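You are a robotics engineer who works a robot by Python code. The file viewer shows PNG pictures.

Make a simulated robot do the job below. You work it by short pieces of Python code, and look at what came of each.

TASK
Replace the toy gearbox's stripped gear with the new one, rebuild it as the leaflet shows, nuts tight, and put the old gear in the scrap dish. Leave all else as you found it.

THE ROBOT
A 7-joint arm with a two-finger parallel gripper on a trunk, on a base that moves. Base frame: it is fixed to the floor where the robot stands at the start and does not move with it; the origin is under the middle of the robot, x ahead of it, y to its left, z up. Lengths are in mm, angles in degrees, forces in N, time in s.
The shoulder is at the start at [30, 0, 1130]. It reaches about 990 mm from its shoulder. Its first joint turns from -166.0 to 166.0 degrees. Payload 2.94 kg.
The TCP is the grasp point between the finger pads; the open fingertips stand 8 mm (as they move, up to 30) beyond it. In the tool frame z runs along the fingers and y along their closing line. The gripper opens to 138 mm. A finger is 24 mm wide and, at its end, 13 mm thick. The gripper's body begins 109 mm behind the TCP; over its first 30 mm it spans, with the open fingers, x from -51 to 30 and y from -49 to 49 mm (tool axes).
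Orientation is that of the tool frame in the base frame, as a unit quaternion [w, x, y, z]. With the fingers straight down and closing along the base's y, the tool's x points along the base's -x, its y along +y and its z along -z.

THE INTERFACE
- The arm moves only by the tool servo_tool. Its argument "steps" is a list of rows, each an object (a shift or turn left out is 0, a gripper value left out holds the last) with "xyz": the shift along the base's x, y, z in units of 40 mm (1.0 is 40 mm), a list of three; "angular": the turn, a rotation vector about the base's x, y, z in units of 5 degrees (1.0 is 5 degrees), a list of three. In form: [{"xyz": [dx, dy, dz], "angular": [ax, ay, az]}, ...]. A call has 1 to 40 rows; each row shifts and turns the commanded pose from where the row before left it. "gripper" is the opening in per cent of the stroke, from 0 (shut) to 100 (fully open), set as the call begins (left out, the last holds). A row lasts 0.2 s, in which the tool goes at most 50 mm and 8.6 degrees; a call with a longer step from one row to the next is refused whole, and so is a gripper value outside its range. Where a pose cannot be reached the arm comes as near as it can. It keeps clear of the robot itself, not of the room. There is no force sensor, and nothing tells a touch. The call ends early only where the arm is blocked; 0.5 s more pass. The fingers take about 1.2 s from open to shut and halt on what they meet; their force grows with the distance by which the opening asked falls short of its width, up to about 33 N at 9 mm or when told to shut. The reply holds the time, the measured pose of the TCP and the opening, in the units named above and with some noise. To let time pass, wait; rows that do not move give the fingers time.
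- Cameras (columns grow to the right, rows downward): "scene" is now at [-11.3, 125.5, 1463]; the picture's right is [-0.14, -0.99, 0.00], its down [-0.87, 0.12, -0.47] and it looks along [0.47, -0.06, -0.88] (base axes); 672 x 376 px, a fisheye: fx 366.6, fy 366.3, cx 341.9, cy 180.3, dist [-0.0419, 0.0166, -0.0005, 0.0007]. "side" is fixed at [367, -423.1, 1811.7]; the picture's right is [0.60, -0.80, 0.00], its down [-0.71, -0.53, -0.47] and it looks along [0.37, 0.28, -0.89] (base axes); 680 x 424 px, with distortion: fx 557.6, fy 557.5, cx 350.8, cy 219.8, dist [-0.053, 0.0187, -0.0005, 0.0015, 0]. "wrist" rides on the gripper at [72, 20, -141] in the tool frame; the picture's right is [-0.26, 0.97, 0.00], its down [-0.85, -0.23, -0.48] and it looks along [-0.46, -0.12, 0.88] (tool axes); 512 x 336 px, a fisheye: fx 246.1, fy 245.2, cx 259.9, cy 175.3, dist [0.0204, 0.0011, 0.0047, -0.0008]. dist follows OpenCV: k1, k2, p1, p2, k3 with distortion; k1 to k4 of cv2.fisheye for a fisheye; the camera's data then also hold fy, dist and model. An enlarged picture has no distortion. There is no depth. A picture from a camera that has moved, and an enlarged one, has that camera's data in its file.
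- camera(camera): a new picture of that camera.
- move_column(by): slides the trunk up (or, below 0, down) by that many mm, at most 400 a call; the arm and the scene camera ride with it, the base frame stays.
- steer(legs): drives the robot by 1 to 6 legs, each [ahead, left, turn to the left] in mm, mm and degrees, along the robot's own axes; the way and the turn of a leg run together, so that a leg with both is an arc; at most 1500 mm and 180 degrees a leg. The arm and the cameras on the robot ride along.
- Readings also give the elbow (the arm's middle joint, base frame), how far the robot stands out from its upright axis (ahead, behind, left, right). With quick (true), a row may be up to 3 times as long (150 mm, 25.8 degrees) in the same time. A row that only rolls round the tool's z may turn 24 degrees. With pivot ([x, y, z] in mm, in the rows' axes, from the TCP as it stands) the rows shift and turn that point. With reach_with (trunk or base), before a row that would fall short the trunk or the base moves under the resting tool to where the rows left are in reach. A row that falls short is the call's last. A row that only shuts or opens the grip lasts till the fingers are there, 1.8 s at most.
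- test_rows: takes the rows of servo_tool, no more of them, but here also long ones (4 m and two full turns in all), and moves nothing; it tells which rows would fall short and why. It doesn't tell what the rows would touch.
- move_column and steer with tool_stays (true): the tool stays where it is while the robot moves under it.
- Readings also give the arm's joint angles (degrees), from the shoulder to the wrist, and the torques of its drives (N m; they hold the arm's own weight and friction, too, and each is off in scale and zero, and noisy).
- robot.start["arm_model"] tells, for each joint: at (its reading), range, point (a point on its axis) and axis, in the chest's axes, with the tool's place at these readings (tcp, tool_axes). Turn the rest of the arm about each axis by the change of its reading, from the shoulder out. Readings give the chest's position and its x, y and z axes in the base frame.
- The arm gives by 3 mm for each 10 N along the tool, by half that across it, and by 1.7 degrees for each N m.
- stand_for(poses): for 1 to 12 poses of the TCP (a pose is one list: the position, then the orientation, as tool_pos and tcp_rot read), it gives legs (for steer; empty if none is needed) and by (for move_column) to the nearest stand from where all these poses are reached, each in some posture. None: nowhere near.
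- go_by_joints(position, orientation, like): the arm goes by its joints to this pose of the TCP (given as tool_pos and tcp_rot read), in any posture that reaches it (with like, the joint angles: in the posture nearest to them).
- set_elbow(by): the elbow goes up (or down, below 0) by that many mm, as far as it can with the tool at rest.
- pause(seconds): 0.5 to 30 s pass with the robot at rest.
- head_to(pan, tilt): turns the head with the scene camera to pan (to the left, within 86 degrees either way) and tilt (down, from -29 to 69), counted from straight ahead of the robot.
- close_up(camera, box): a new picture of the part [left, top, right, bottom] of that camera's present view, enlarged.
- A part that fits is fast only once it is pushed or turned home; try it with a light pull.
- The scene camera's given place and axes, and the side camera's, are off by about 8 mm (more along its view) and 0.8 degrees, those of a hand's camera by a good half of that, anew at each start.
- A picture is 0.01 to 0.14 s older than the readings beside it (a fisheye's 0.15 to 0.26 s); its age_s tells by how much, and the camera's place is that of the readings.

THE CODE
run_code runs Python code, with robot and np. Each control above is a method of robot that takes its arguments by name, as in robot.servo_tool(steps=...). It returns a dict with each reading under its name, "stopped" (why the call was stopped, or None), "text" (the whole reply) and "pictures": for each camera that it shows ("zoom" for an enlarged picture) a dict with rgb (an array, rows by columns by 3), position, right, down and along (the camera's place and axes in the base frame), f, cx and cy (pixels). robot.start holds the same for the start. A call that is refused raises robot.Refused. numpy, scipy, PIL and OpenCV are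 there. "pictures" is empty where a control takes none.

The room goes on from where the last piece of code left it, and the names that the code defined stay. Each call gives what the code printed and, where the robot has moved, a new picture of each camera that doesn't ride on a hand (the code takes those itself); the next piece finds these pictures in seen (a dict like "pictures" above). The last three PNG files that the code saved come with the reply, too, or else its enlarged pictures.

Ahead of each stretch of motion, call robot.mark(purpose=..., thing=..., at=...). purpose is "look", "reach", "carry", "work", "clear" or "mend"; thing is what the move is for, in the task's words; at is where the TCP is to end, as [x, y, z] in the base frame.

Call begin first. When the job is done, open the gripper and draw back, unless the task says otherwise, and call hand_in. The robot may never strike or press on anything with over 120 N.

Request:
begin()

```text
The code runs in /workdir/runs/start0.
time_s: 0.0
tool_pos: [327.5, -280.2, 1030.5]
tcp_rot: [0.0, 0.0, 1.0, 0.0]
gripper_width: 138.0
joint angles: [56.1, 11.7, 14.2, 113.8, -3.5, 54.9, -40.2]
joint torques: [-0.06, -12.57, 0.15, -6.59, -0.01, 0.12, -0.08]
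elbow: [92.5, -80.8, 1474.3]
trunk travel left (down, up): [-350.0, 104.0]
robot x, y, heading: [-0.6, -3.9, -0.0]
stands out: [380.0, 283.0, 283.0, 375.0]
chest position: [-0.2, 1.0, 1130.1]
chest axes: [[1.0, 0.0, 0.0], [0.0, 1.0, 0.0], [0.0, 0.0, 1.0]]
head pan, tilt: [-7.9, 61.9]
at 0 s; pictures: scene, side
```

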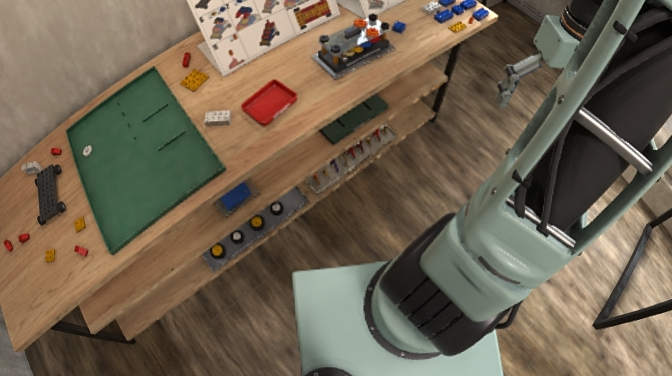

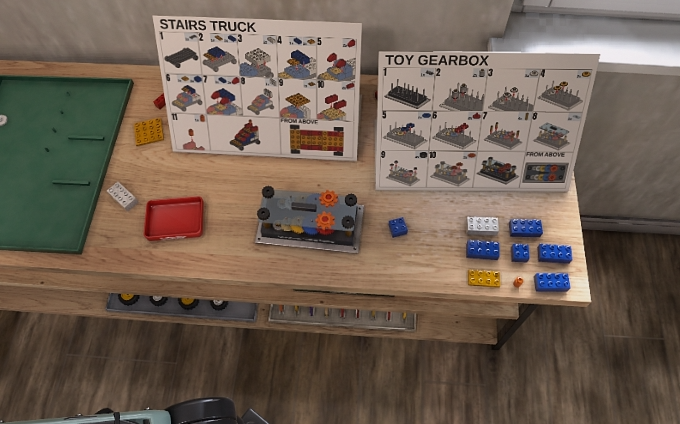

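```python
from PIL import Image
import cv2, json
def save(p,name,scale=1):
    im=Image.fromarray(np.asarray(p['rgb']).astype(np.uint8))
    if scale!=1: im=im.resize((int(im.width*scale),int(im.height*scale)),Image.LANCZOS)
    im.save(name)
def zoom(cam,box,name=None):
    r=robot.close_up(camera=cam,box=box)
    p=r['pictures']['zoom']
    if name: save(p,name)
    return p
print(robot.start.keys())
print(robot.start['arm_model'])
z1=zoom('side',[370,45,605,200],'a.png')
z2=zoom('side',[245,170,375,265],'b.png')
print(z1['rgb'].shape,{k:v for k,v in z1.items() if k!='rgb'})
z3=zoom('scene',[300,0,410,85],'c.png')
```

```text
dict_keys(['stopped', 'text', 'time_s', 'tool_pos', 'tcp_rot', 'gripper_width', 'joint angles', 'joint torques', 'elbow', 'trunk travel left (down, up)', 'robot x, y, heading', 'stands out', 'chest position', 'chest axes', 'head pan, tilt', 'pictures', 'arm_model'])
{'at': [56.07, 11.67, 14.17, 113.82, -3.49, 54.9, -40.17], 'range': [[-164.0, 164.0], [-84.0, 118.0], [-147.0, 147.0], [2.0, 147.0], [-164.0, 164.0], [-115.0, 115.0], [-172.0, 172.0]], 'point': [[30.0, 0.0, -140.0], [30.0, 0.0, 0.0], [42.2, -18.1, 105.8], [95.7, -82.7, 345.9], [179.4, -156.1, 309.4], [328.2, -281.7, 172.6], [328.2, -281.7, 102.6]], 'axis': [[0.0, 0.0, -1.0], [0.8297, 0.5582, 0.0], [0.1129, -0.1678, 0.9793], [0.6706, 0.7402, 0.0495], [0.6251, -0.5279, -0.5749], [0.645, 0.7641, -0.0003], [-0.0001, -0.0003, -1.0]], 'slides': [False, False, False, False, False, False, False], 'tcp': [328.2, -281.8, -99.4], 'tool_axes': [[-1.0, -0.0001, 0.0001], [-0.0001, 1.0, -0.0003], [-0.0001, -0.0003, -1.0]]}
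(423, 680, 3) {'position': array([ 367. , -423.1, 1811.7]), 'right': array([ 0.5958, -0.8032,  0.    ]), 'down': array([-0.711 , -0.5274, -0.465 ]), 'along': array([ 0.3735,  0.2771, -0.8853]), 'f': 1501.6, 'cx': -32.3, 'cy': 476.6, 'age_s': 0.087}
at 0 s; pictures: a.png, b.png, c.png
```

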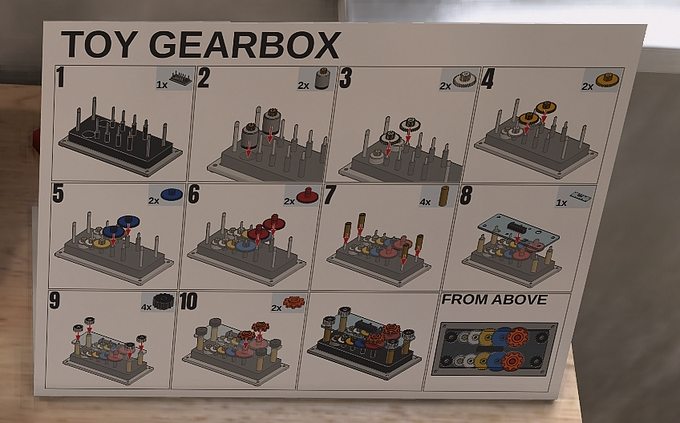

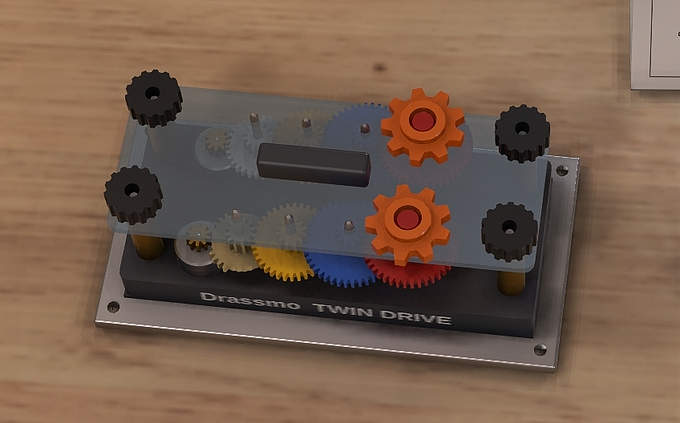

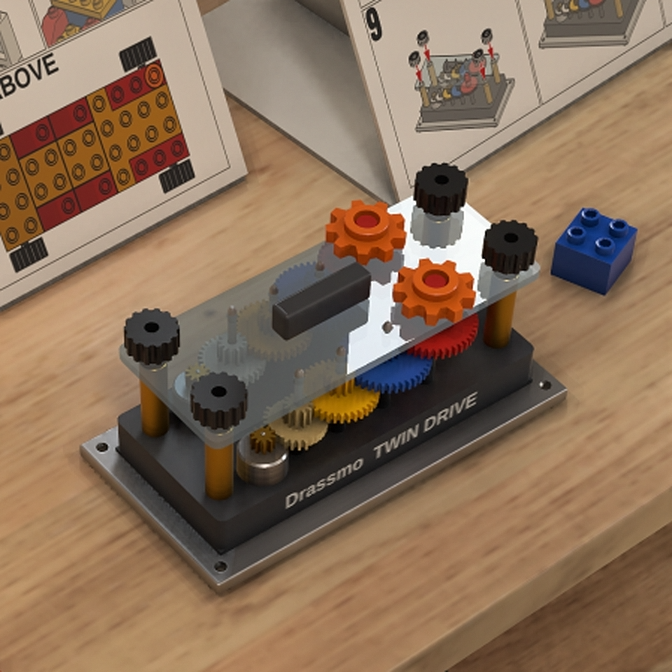

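```python
z=zoom('side',[378,62,492,133],'a.png')
z=zoom('side',[485,62,599,133],'b.png')
z=zoom('side',[374,122,488,193],'c.png')
```

```text
at 0 s; pictures: a.png, b.png, c.png
```

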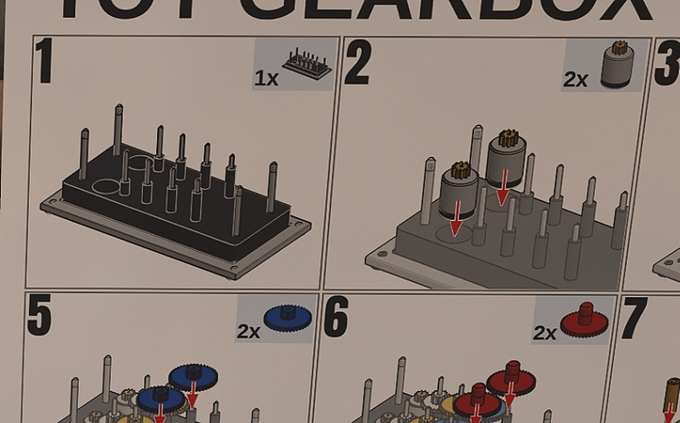

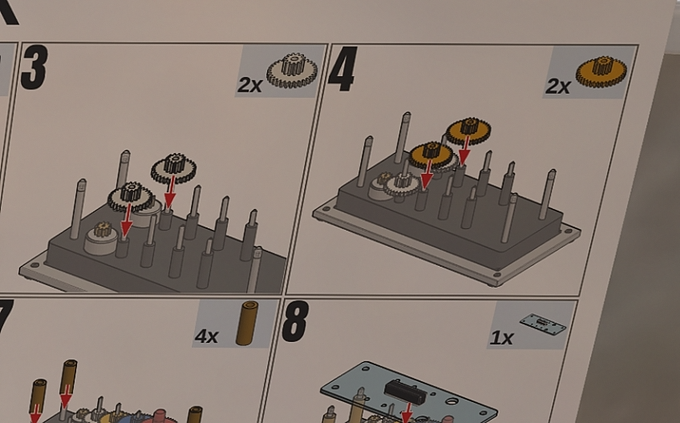

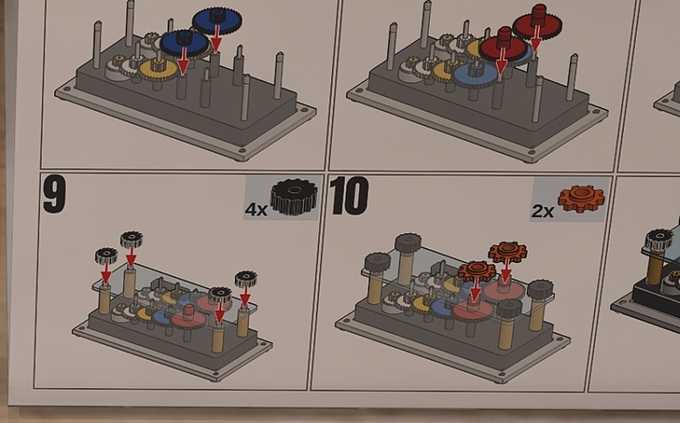

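```python
z=zoom('side',[475,122,589,193],'a.png')
z=zoom('scene',[55,60,235,260],'b.png')
z=zoom('side',[100,170,220,250],'c.png')
```

```text
at 0 s; pictures: a.png, b.png, c.png
```

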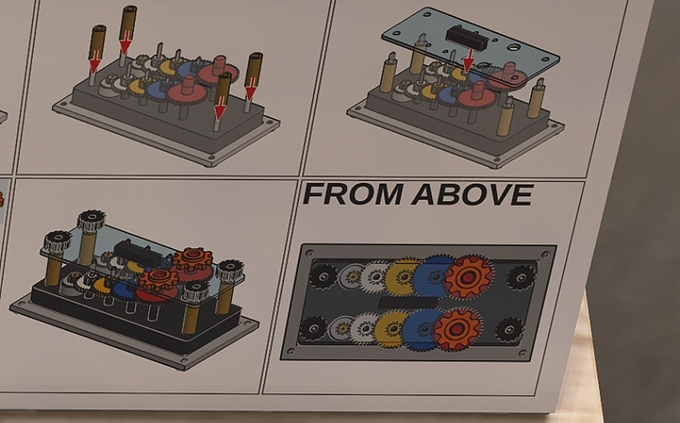

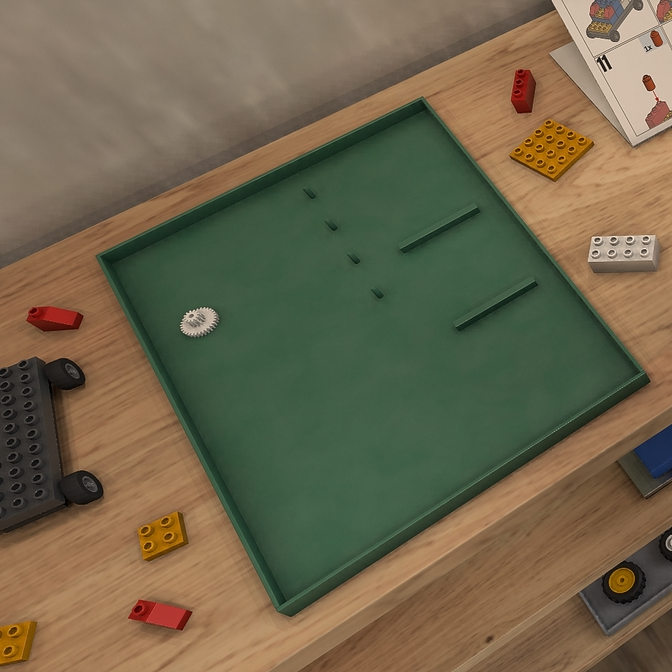

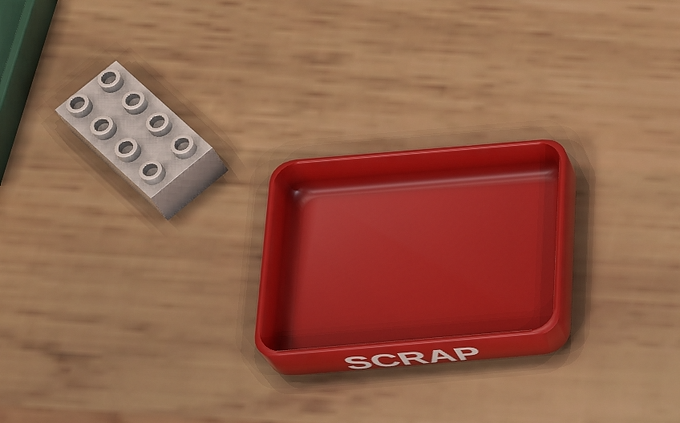

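```python
z=zoom('side',[258,190,328,250],'a.png')
z=zoom('scene',[315,25,365,75],'b.png')
z=zoom('scene',[70,135,105,168],'c.png')
```

```text
at 0 s; pictures: a.png, b.png, c.png
```

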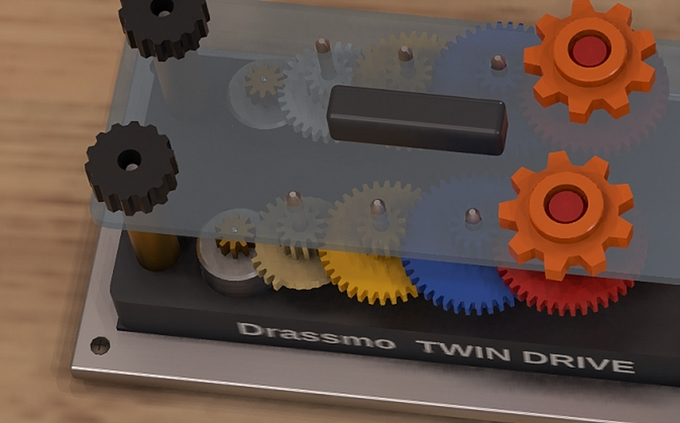

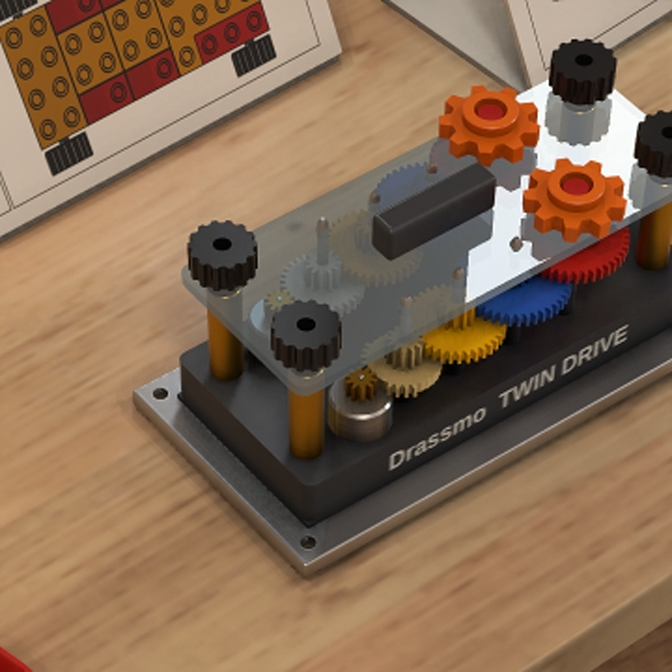

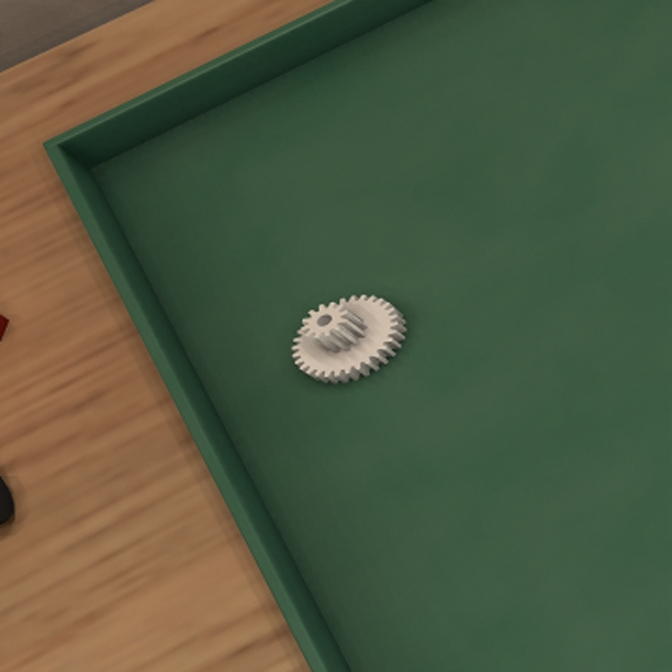

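```python
def ray(p,u,v):
    d=np.array(p['along'])+np.array(p['right'])*(u-p['cx'])/p['f']+np.array(p['down'])*(v-p['cy'])/p.get('fy',p['f'])
    return np.array(p['position'],float), d/np.linalg.norm(d)
def tri(obs):
    A=np.zeros((3,3));b=np.zeros(3)
    rs=[ray(*o) for o in obs]
    for o,d in rs:
        M=np.eye(3)-np.outer(d,d);A+=M;b+=M@o
    x=np.linalg.solve(A,b)
    return x,[float(np.linalg.norm(np.cross(x-o,d))) for o,d in rs]
def onz(p,u,v,z):
    o,d=ray(p,u,v); return o+d*(z-o[2])/d[2]
def proj(p,X):
    X=np.asarray(X,float)-np.array(p['position'])
    z=X@np.array(p['along'])
    return np.stack([p['cx']+p['f']*(X@np.array(p['right']))/z, p['cy']+p.get('fy',p['f'])*(X@np.array(p['down']))/z],-1)
np.set_printoptions(precision=2,suppress=True,linewidth=150)
S1=zoom('side',[250,178,370,258]); C1=zoom('scene',[308,3,400,83])
save(S1,'a.png',2); save(C1,'b.png',2)
for p in (S1,C1): print(p['rgb'].shape,{k:v for k,v in p.items() if k!='rgb'})
```

```text
(423, 680, 3) {'position': array([ 367. , -423.1, 1811.7]), 'right': array([ 0.6, -0.8,  0. ]), 'down': array([-0.71, -0.53, -0.47]), 'along': array([ 0.37,  0.28, -0.89]), 'f': 2942.0, 'cx': 555.9, 'cy': 221.1, 'age_s': 0.087}
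(672, 672, 3) {'position': array([ -11.3,  125.5, 1463. ]), 'right': array([-0.14, -0.99,  0.  ]), 'down': array([-0.87,  0.12, -0.47]), 'along': array([ 0.47, -0.06, -0.88]), 'f': 2418.2, 'cx': 246.2, 'cy': 1315.2, 'age_s': 0.226}
at 0 s; pictures: a.png, b.png
```

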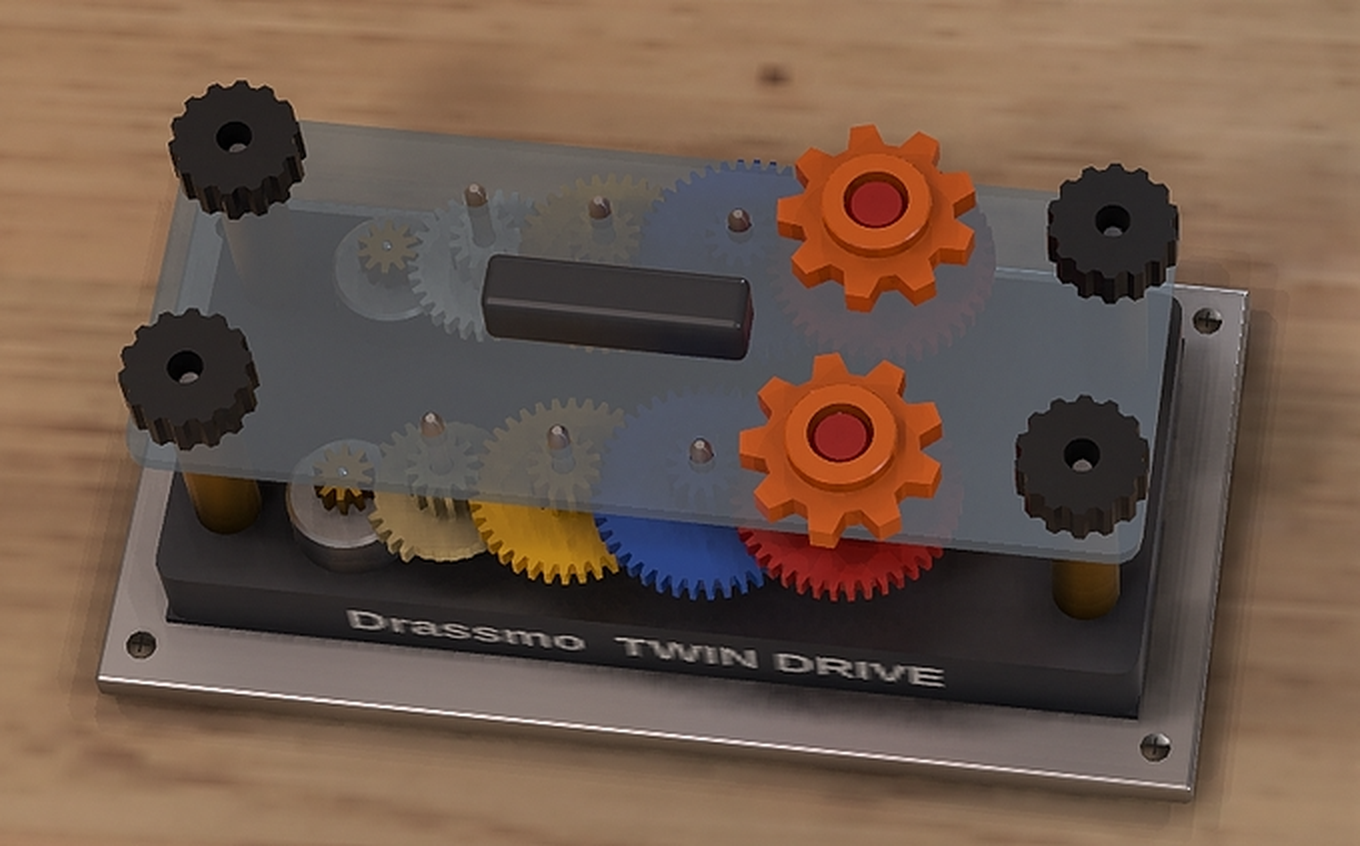

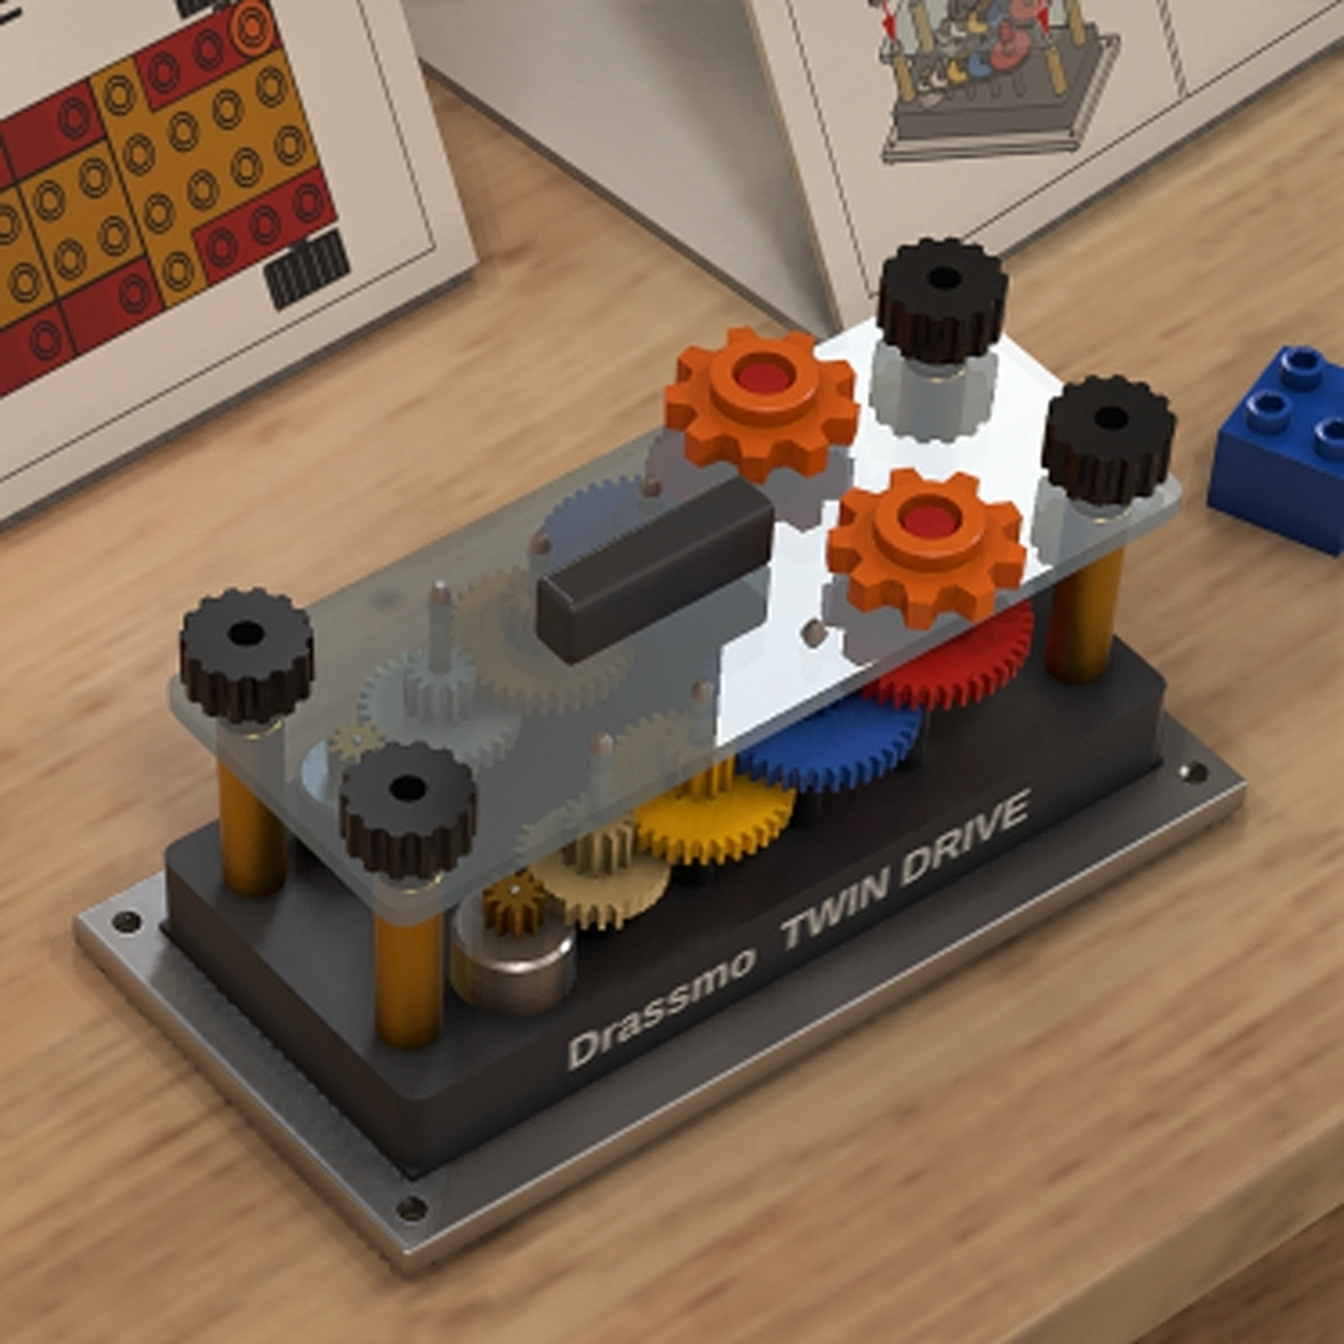

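```python
pts={
'nutFL':((234,136),(246,633)),'nutNL':((184,367),(407,787)),'nutFR':((1113,220),(943,277)),'nutNR':((1081,455),(1110,417)),
'sprF':((875,200),(763,373)),'sprN':((840,432),(930,516)),
'scrNL':((141,644),(412,1209)),'scrNR':((1155,747),(1193,771)),
'pinF1':((474,188),(440,586)),'pinF2':((599,201),(541,537)),'pinF3':((738,213),(652,480)),
'pinN1':((431,416),(601,737)),'pinN2':((558,429),(702,684)),'pinN3':((701,443),(814,625)),
'motN':((344,471),(514,889)),
'baseNL':((98,678),(405,1254)),'baseNR':((1191,789),(1246,786)),
}
P0={}
for k,(a,b) in pts.items():
    x,e=tri([(S1,a[0]/2-.25,a[1]/2-.25),(C1,b[0]/2-.25,b[1]/2-.25)]);P0[k]=x
    print(k,x,np.round(e,1))
S2=zoom('side',[0,70,200,260]); C2=zoom('scene',[55,60,235,260])
save(S2,'a.png',2); save(C2,'b.png',2)
```

```text
nutFL [734.48  62.35 842.17] [7.8 7.8]
nutNL [691.1   37.66 841.04] [8.1 8.1]
nutFR [820.77 -84.51 839.85] [6.9 6.9]
nutNR [ 777.22 -109.46  838.62] [7. 7.]
sprF [797.39 -44.99 839.68] [7.2 7.2]
sprN [754.27 -70.08 838.43] [7.1 7.1]
scrNL [664.97  40.81 762.18] [8.7 8.7]
scrNR [ 767.37 -134.58  759.43] [7.7 7.7]
pinF1 [757.81  23.22 829.74] [7.6 7.6]
pinF2 [770.22   2.13 828.81] [7.4 7.4]
pinF3 [784.03 -21.38 828.62] [7. 7.]
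pinN1 [715.02  -1.44 827.89] [7.5 7.5]
pinN2 [727.36 -22.49 827.36] [7.4 7.4]
pinN3 [741.24 -46.2  826.91] [7.2 7.2]
motN [705.04  15.79 802.31] [8.1 8.1]
baseNL [654.69  43.42 760.88] [8.8 8.8]
baseNR [ 765.   -145.31  756.71] [7.2 7.2]
at 0 s; pictures: a.png, b.png
```

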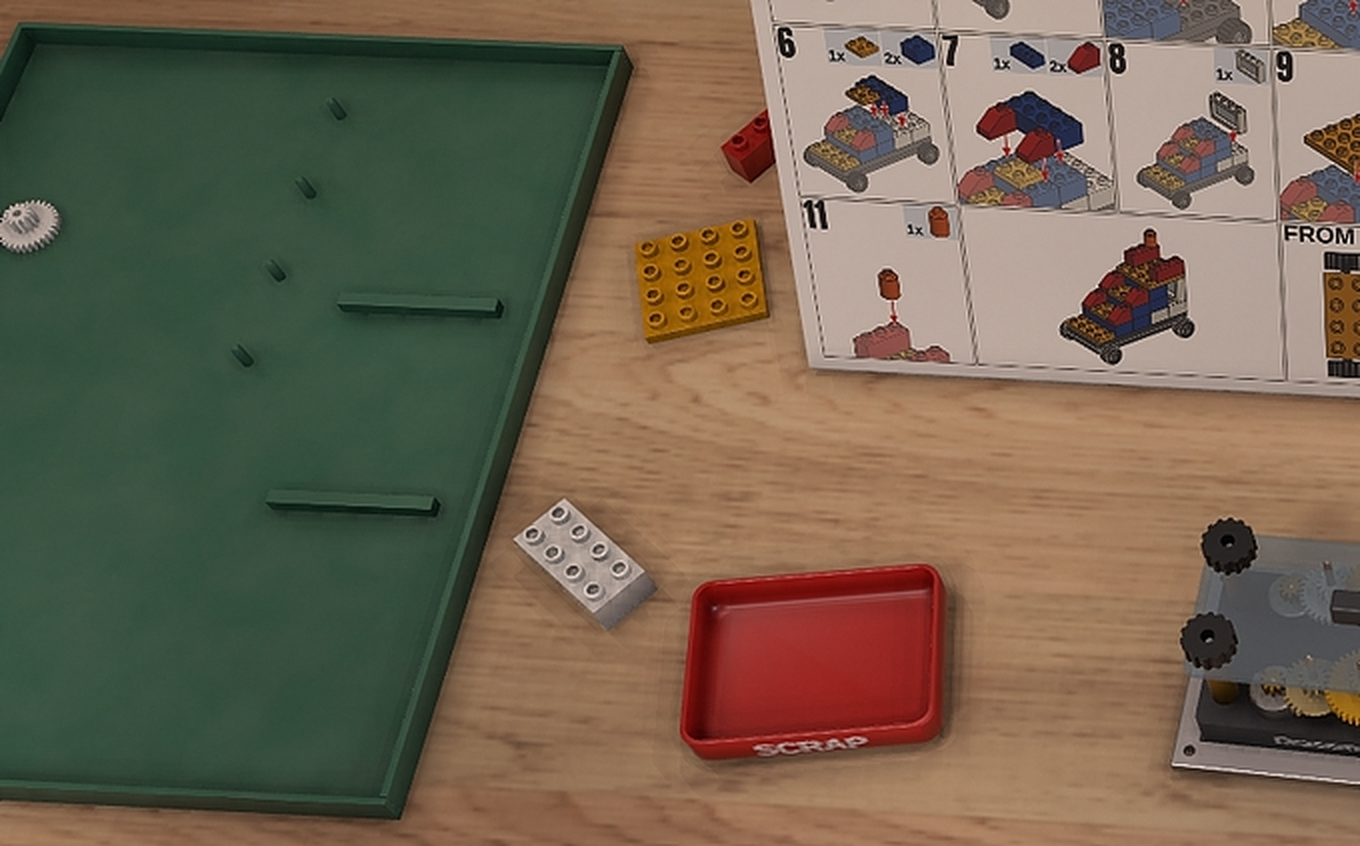

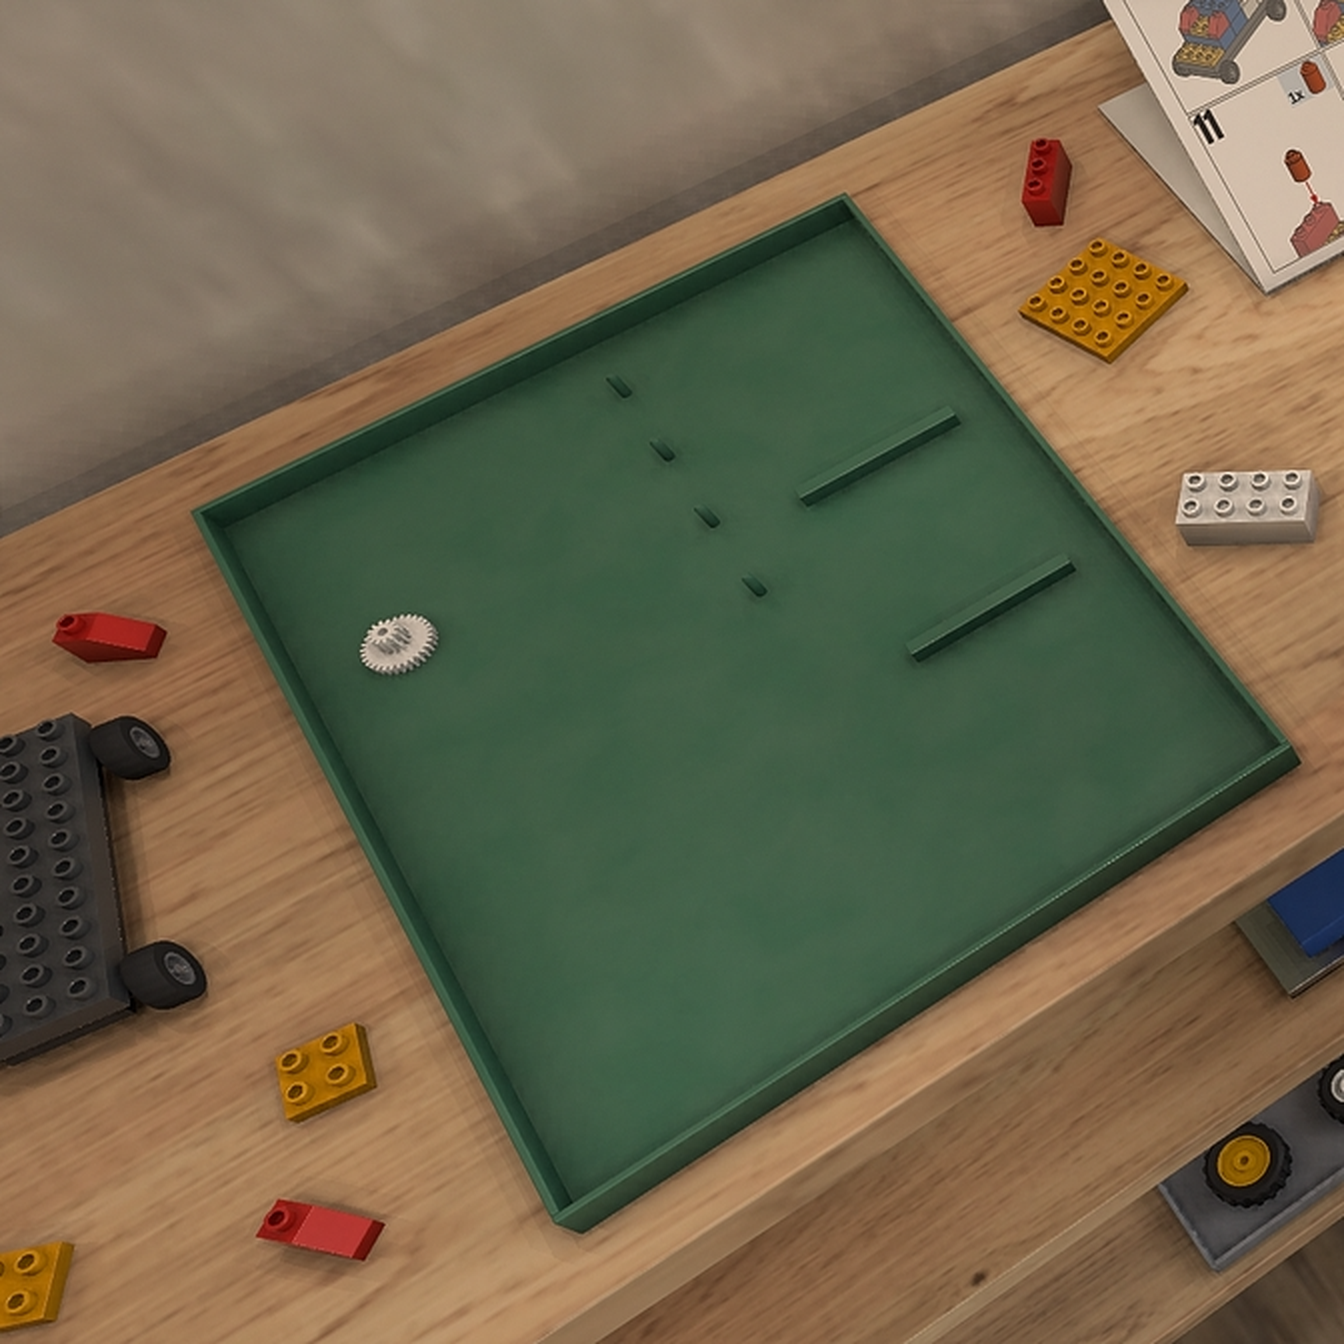

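```python
pts2={
'trFL':((20,24),(193,513)),'trFR':((625,45),(845,194)),'trNR':((394,803),(1289,745)),'trNRb':((401,818),(1300,763)),
'peg1':((337,114),(625,392)),'peg2':((309,193),(669,455)),'peg3':((279,275),(713,522)),'peg4':((246,361),(760,591)),
'railF_L':((340,298),(799,489)),'railF_R':((497,302),(951,411)),'railN_L':((268,495),(908,646)),'railN_R':((434,502),(1067,559)),
'new':((22,214),(382,632)),'leafL':((810,368),(1267,291)),'yplate':((647,343),(1109,361)),
}
for k,(a,b) in pts2.items():
    x,e=tri([(S2,a[0]/2-.25,a[1]/2-.25),(C2,b[0]/2-.25,b[1]/2-.25)]);P0[k]=x
    print(k,x,np.round(e,1))
S3=zoom('side',[0,0,680,424]);C3=zoom('scene',[130,0,510,250])
save(S3,'a.png',2); save(C3,'b.png',2)
```

```text
trFL [605.18 839.4  799.08] [11.7 11.7]
trFR [799.1  569.39 787.08] [10.4 10.4]
trNR [419.06 325.31 769.39] [11.6 11.6]
trNRb [416.14 324.   757.82] [11. 11.]
peg1 [672.73 664.21 782.46] [10.7 10.7]
peg2 [628.58 635.53 780.37] [10.8 10.8]
peg3 [584.24 608.06 777.45] [10.9 10.9]
peg4 [538.47 578.65 776.7 ] [11.1 11.1]
railF_L [592.3  563.55 785.09] [11.3 11.3]
railF_R [640.91 499.83 778.33] [10. 10.]
railN_L [492.33 501.15 780.59] [11.5 11.5]
railN_R [540.09 435.08 773.77] [10.4 10.4]
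new [525.83 737.28 791.96] [12.3 12.3]
leafL [712.21 343.63 769.89] [10. 10.]
yplate [672.9  425.13 769.13] [10.6 10.6]
at 0 s; pictures: a.png, b.png
```

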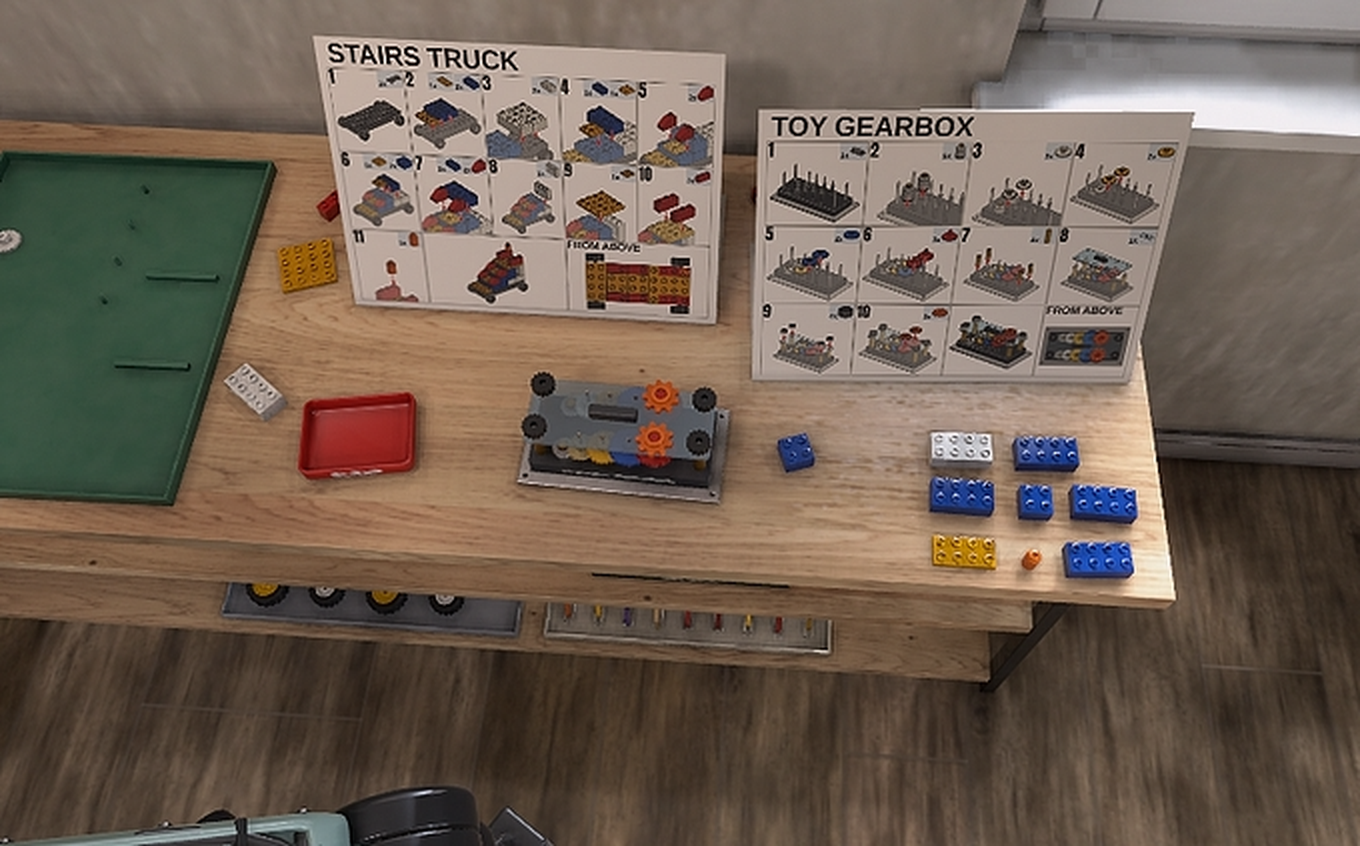

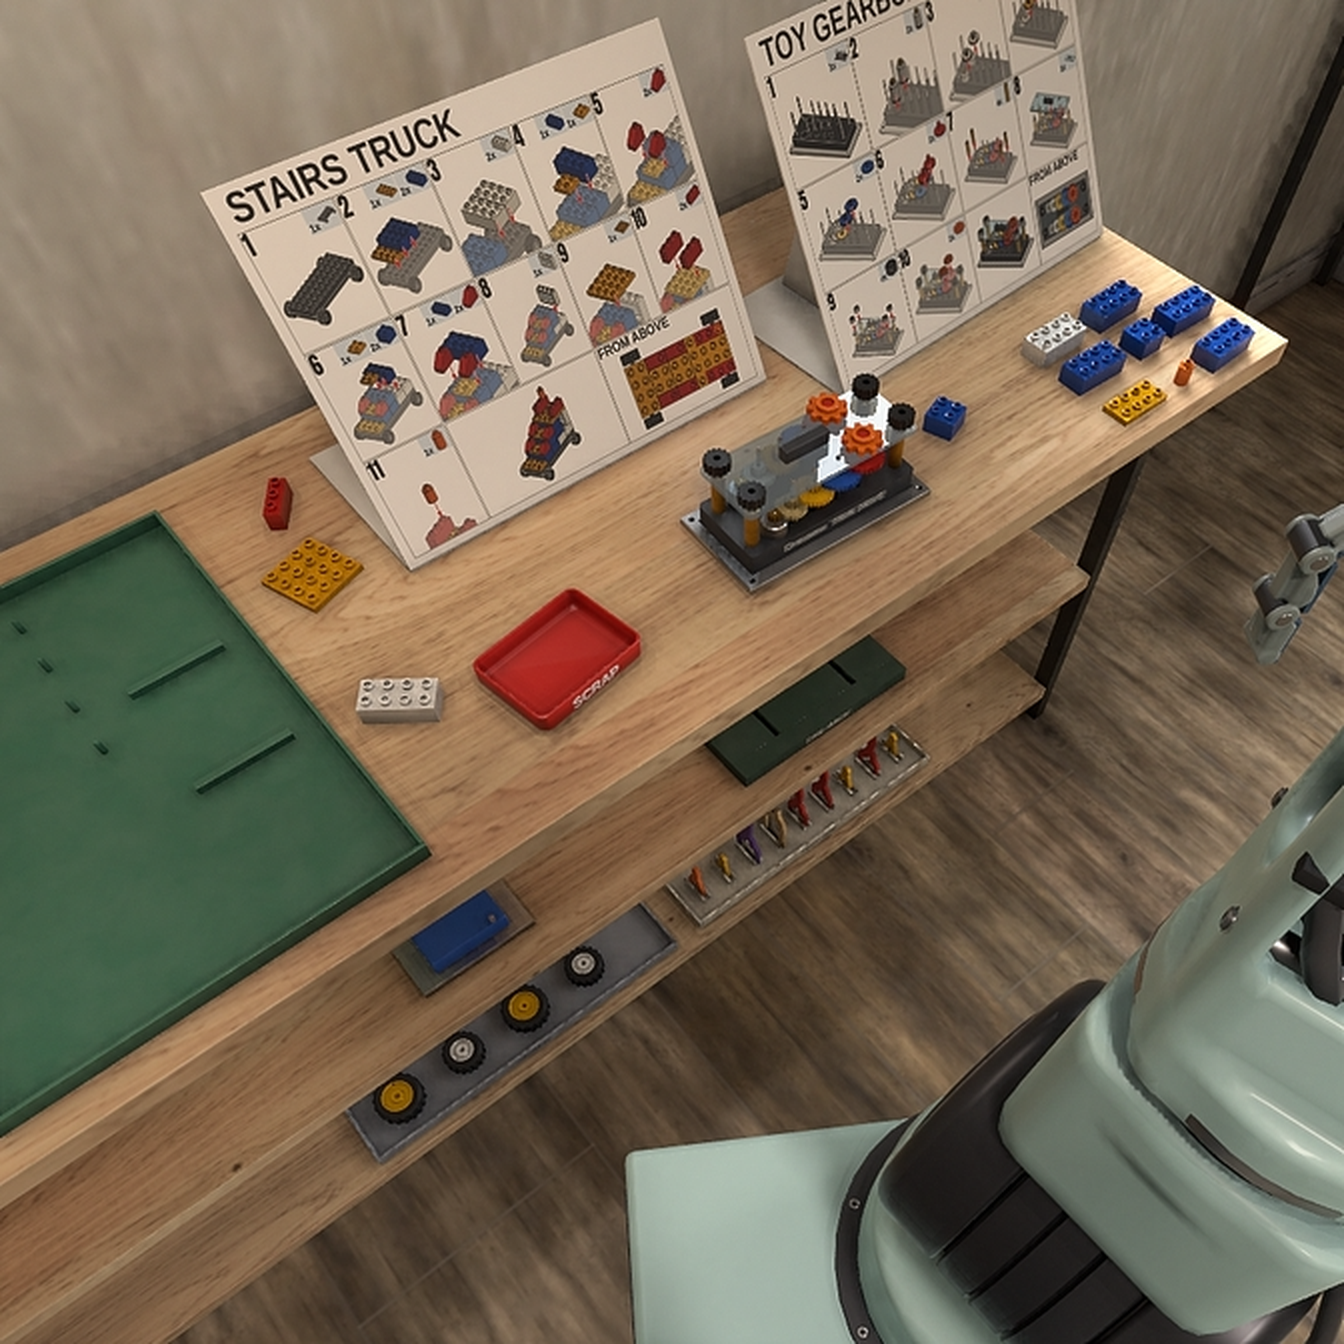

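```python
pts3={
'tl1':((313,37),(202,193)),'tr1':((725,56),(657,18)),'br1':((716,323),(765,379)),'bl1':((356,304),(412,568)),
'tl2':((759,110),(745,38)),'bl2':((752,379),(843,398)),'br2':((1130,382),(1102,236)),
'benchR':((1175,599),(1287,341)),'dishNL':((303,472),(544,717)),'dishFR':((413,395),(572,590)),'dishFL':((305,402),(474,664)),'dishNR':((413,463),(639,636)),
}
for k,(a,b) in pts3.items():
    x,e=tri([(S3,a[0]/2-.25,a[1]/2-.25),(C3,b[0]/2-.25,b[1]/2-.25)]);P0[k]=x
    print(k,x,np.round(e,1))
for z in (100,150,200,250,300,400): print(z,onz(C3,627/2,1152/2,z),onz(C3,890/2,1122/2,z))
r=robot.camera(camera='wrist'); W0=r['pictures']['wrist']
print(r['text']); print({k:v for k,v in W0.items() if k!='rgb'})
save(W0,'a.png',2)
print({k:v for k,v in robot.start['pictures']['scene'].items() if k!='rgb'})
print(repr(S1['right']),S1['right'].tolist())
```

```text
tl1 [ 831.56  419.26 1033.72] [6.9 6.9]
tr1 [1062.9    70.17 1028.23] [5.7 5.7]
br1 [945.81  -7.62 760.62] [7.2 7.2]
bl1 [712.07 342.72 772.28] [9.5 9.5]
tl2 [1023.76   -0.03 1026.92] [4.5 4.5]
bl2 [911.29 -84.02 756.2 ] [7.1 7.1]
br2 [1164.21 -433.32  751.21] [3.6 3.6]
benchR [ 962.74 -587.86  740.1 ] [4.5 4.5]
dishNL [523.56 229.65 777.53] [10.3 10.3]
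dishFR [661.88 201.27 776.31] [9.3 9.3]
dishFL [582.49 285.32 784.3 ] [9.1 9.1]
dishNR [602.68 145.86 772.85] [10.8 10.8]
100 [342.14 265.22 100.  ] [333.84 -84.45 100.  ]
150 [329.18 260.1  150.  ] [321.18 -76.75 150.  ]
200 [316.21 254.97 200.  ] [308.52 -69.05 200.  ]
250 [303.25 249.85 250.  ] [295.85 -61.35 250.  ]
300 [290.28 244.72 300.  ] [283.19 -53.65 300.  ]
400 [264.35 234.47 400.  ] [257.87 -38.24 400.  ]
taken
{'position': array([ 256. , -262.7, 1171.6]), 'right': array([ 0.26,  0.97, -0.  ]), 'down': array([ 0.85, -0.23,  0.47]), 'along': array([ 0.46, -0.12, -0.88]), 'f': 246.1, 'cx': 259.9, 'cy': 175.3, 'fy': 245.2, 'dist': array([ 0.02,  0.  ,  0.  , -0.  ]), 'model': 'fisheye', 'age_s': 0.206}
{'position': array([ -11.3,  125.5, 1463. ]), 'right': array([-0.14, -0.99,  0.  ]), 'down': array([-0.87,  0.12, -0.47]), 'along': array([ 0.47, -0.06, -0.88]), 'f': 366.6, 'cx': 341.9, 'cy': 180.3, 'fy': 366.3, 'dist': array([-0.04,  0.02, -0.  ,  0.  ]), 'model': 'fisheye', 'age_s': 0.226}
array([ 0.6, -0.8,  0. ]) [0.5958, -0.8032, 0.0]
at 0 s; pictures: a.png
```

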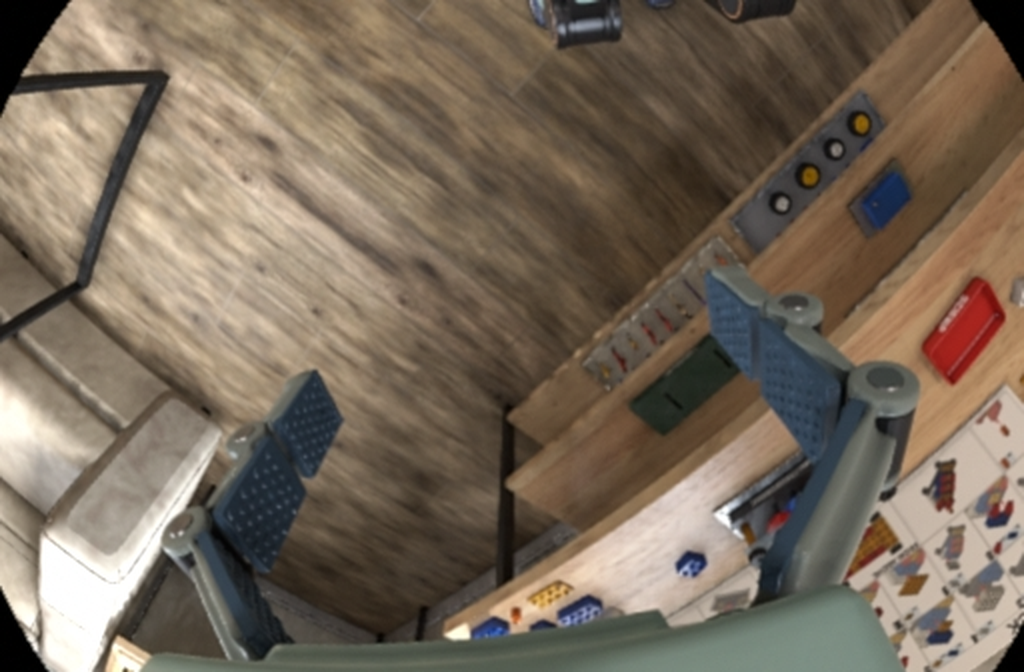

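```python
FL0=zoom('wrist',[95,170,205,260]); FR0=zoom('wrist',[325,115,435,205]); G0=zoom('scene',[485,10,595,120])
save(FL0,'a.png',2); save(FR0,'b.png',2); save(G0,'c.png',2)
for p in (FL0,FR0,G0): print(p['rgb'].shape,{k:v for k,v in p.items() if k!='rgb'})
r=robot.camera(camera='scene'); print(r.keys()); print(r['text'])
```

```text
(512, 512, 3) {'position': array([ 256. , -262.7, 1171.6]), 'right': array([ 0.26,  0.97, -0.  ]), 'down': array([ 0.85, -0.23,  0.47]), 'along': array([ 0.46, -0.12, -0.88]), 'f': 864.4, 'cx': 707.9, 'cy': 84.2, 'age_s': 0.206}
(512, 512, 3) {'position': array([ 256. , -262.7, 1171.6]), 'right': array([ 0.26,  0.97, -0.  ]), 'down': array([ 0.85, -0.23,  0.47]), 'along': array([ 0.46, -0.12, -0.88]), 'f': 855.4, 'cx': -231.7, 'cy': 322.2, 'age_s': 0.206}
(672, 672, 3) {'position': array([ -11.3,  125.5, 1463. ]), 'right': array([-0.14, -0.99,  0.  ]), 'down': array([-0.87,  0.12, -0.47]), 'along': array([ 0.47, -0.06, -0.88]), 'f': 1275.8, 'cx': -534.2, 'cy': 854.5, 'age_s': 0.226}
dict_keys(['stopped', 'text', 'taken', 'pictures'])
taken
at 0 s; pictures: a.png, b.png, c.png
```

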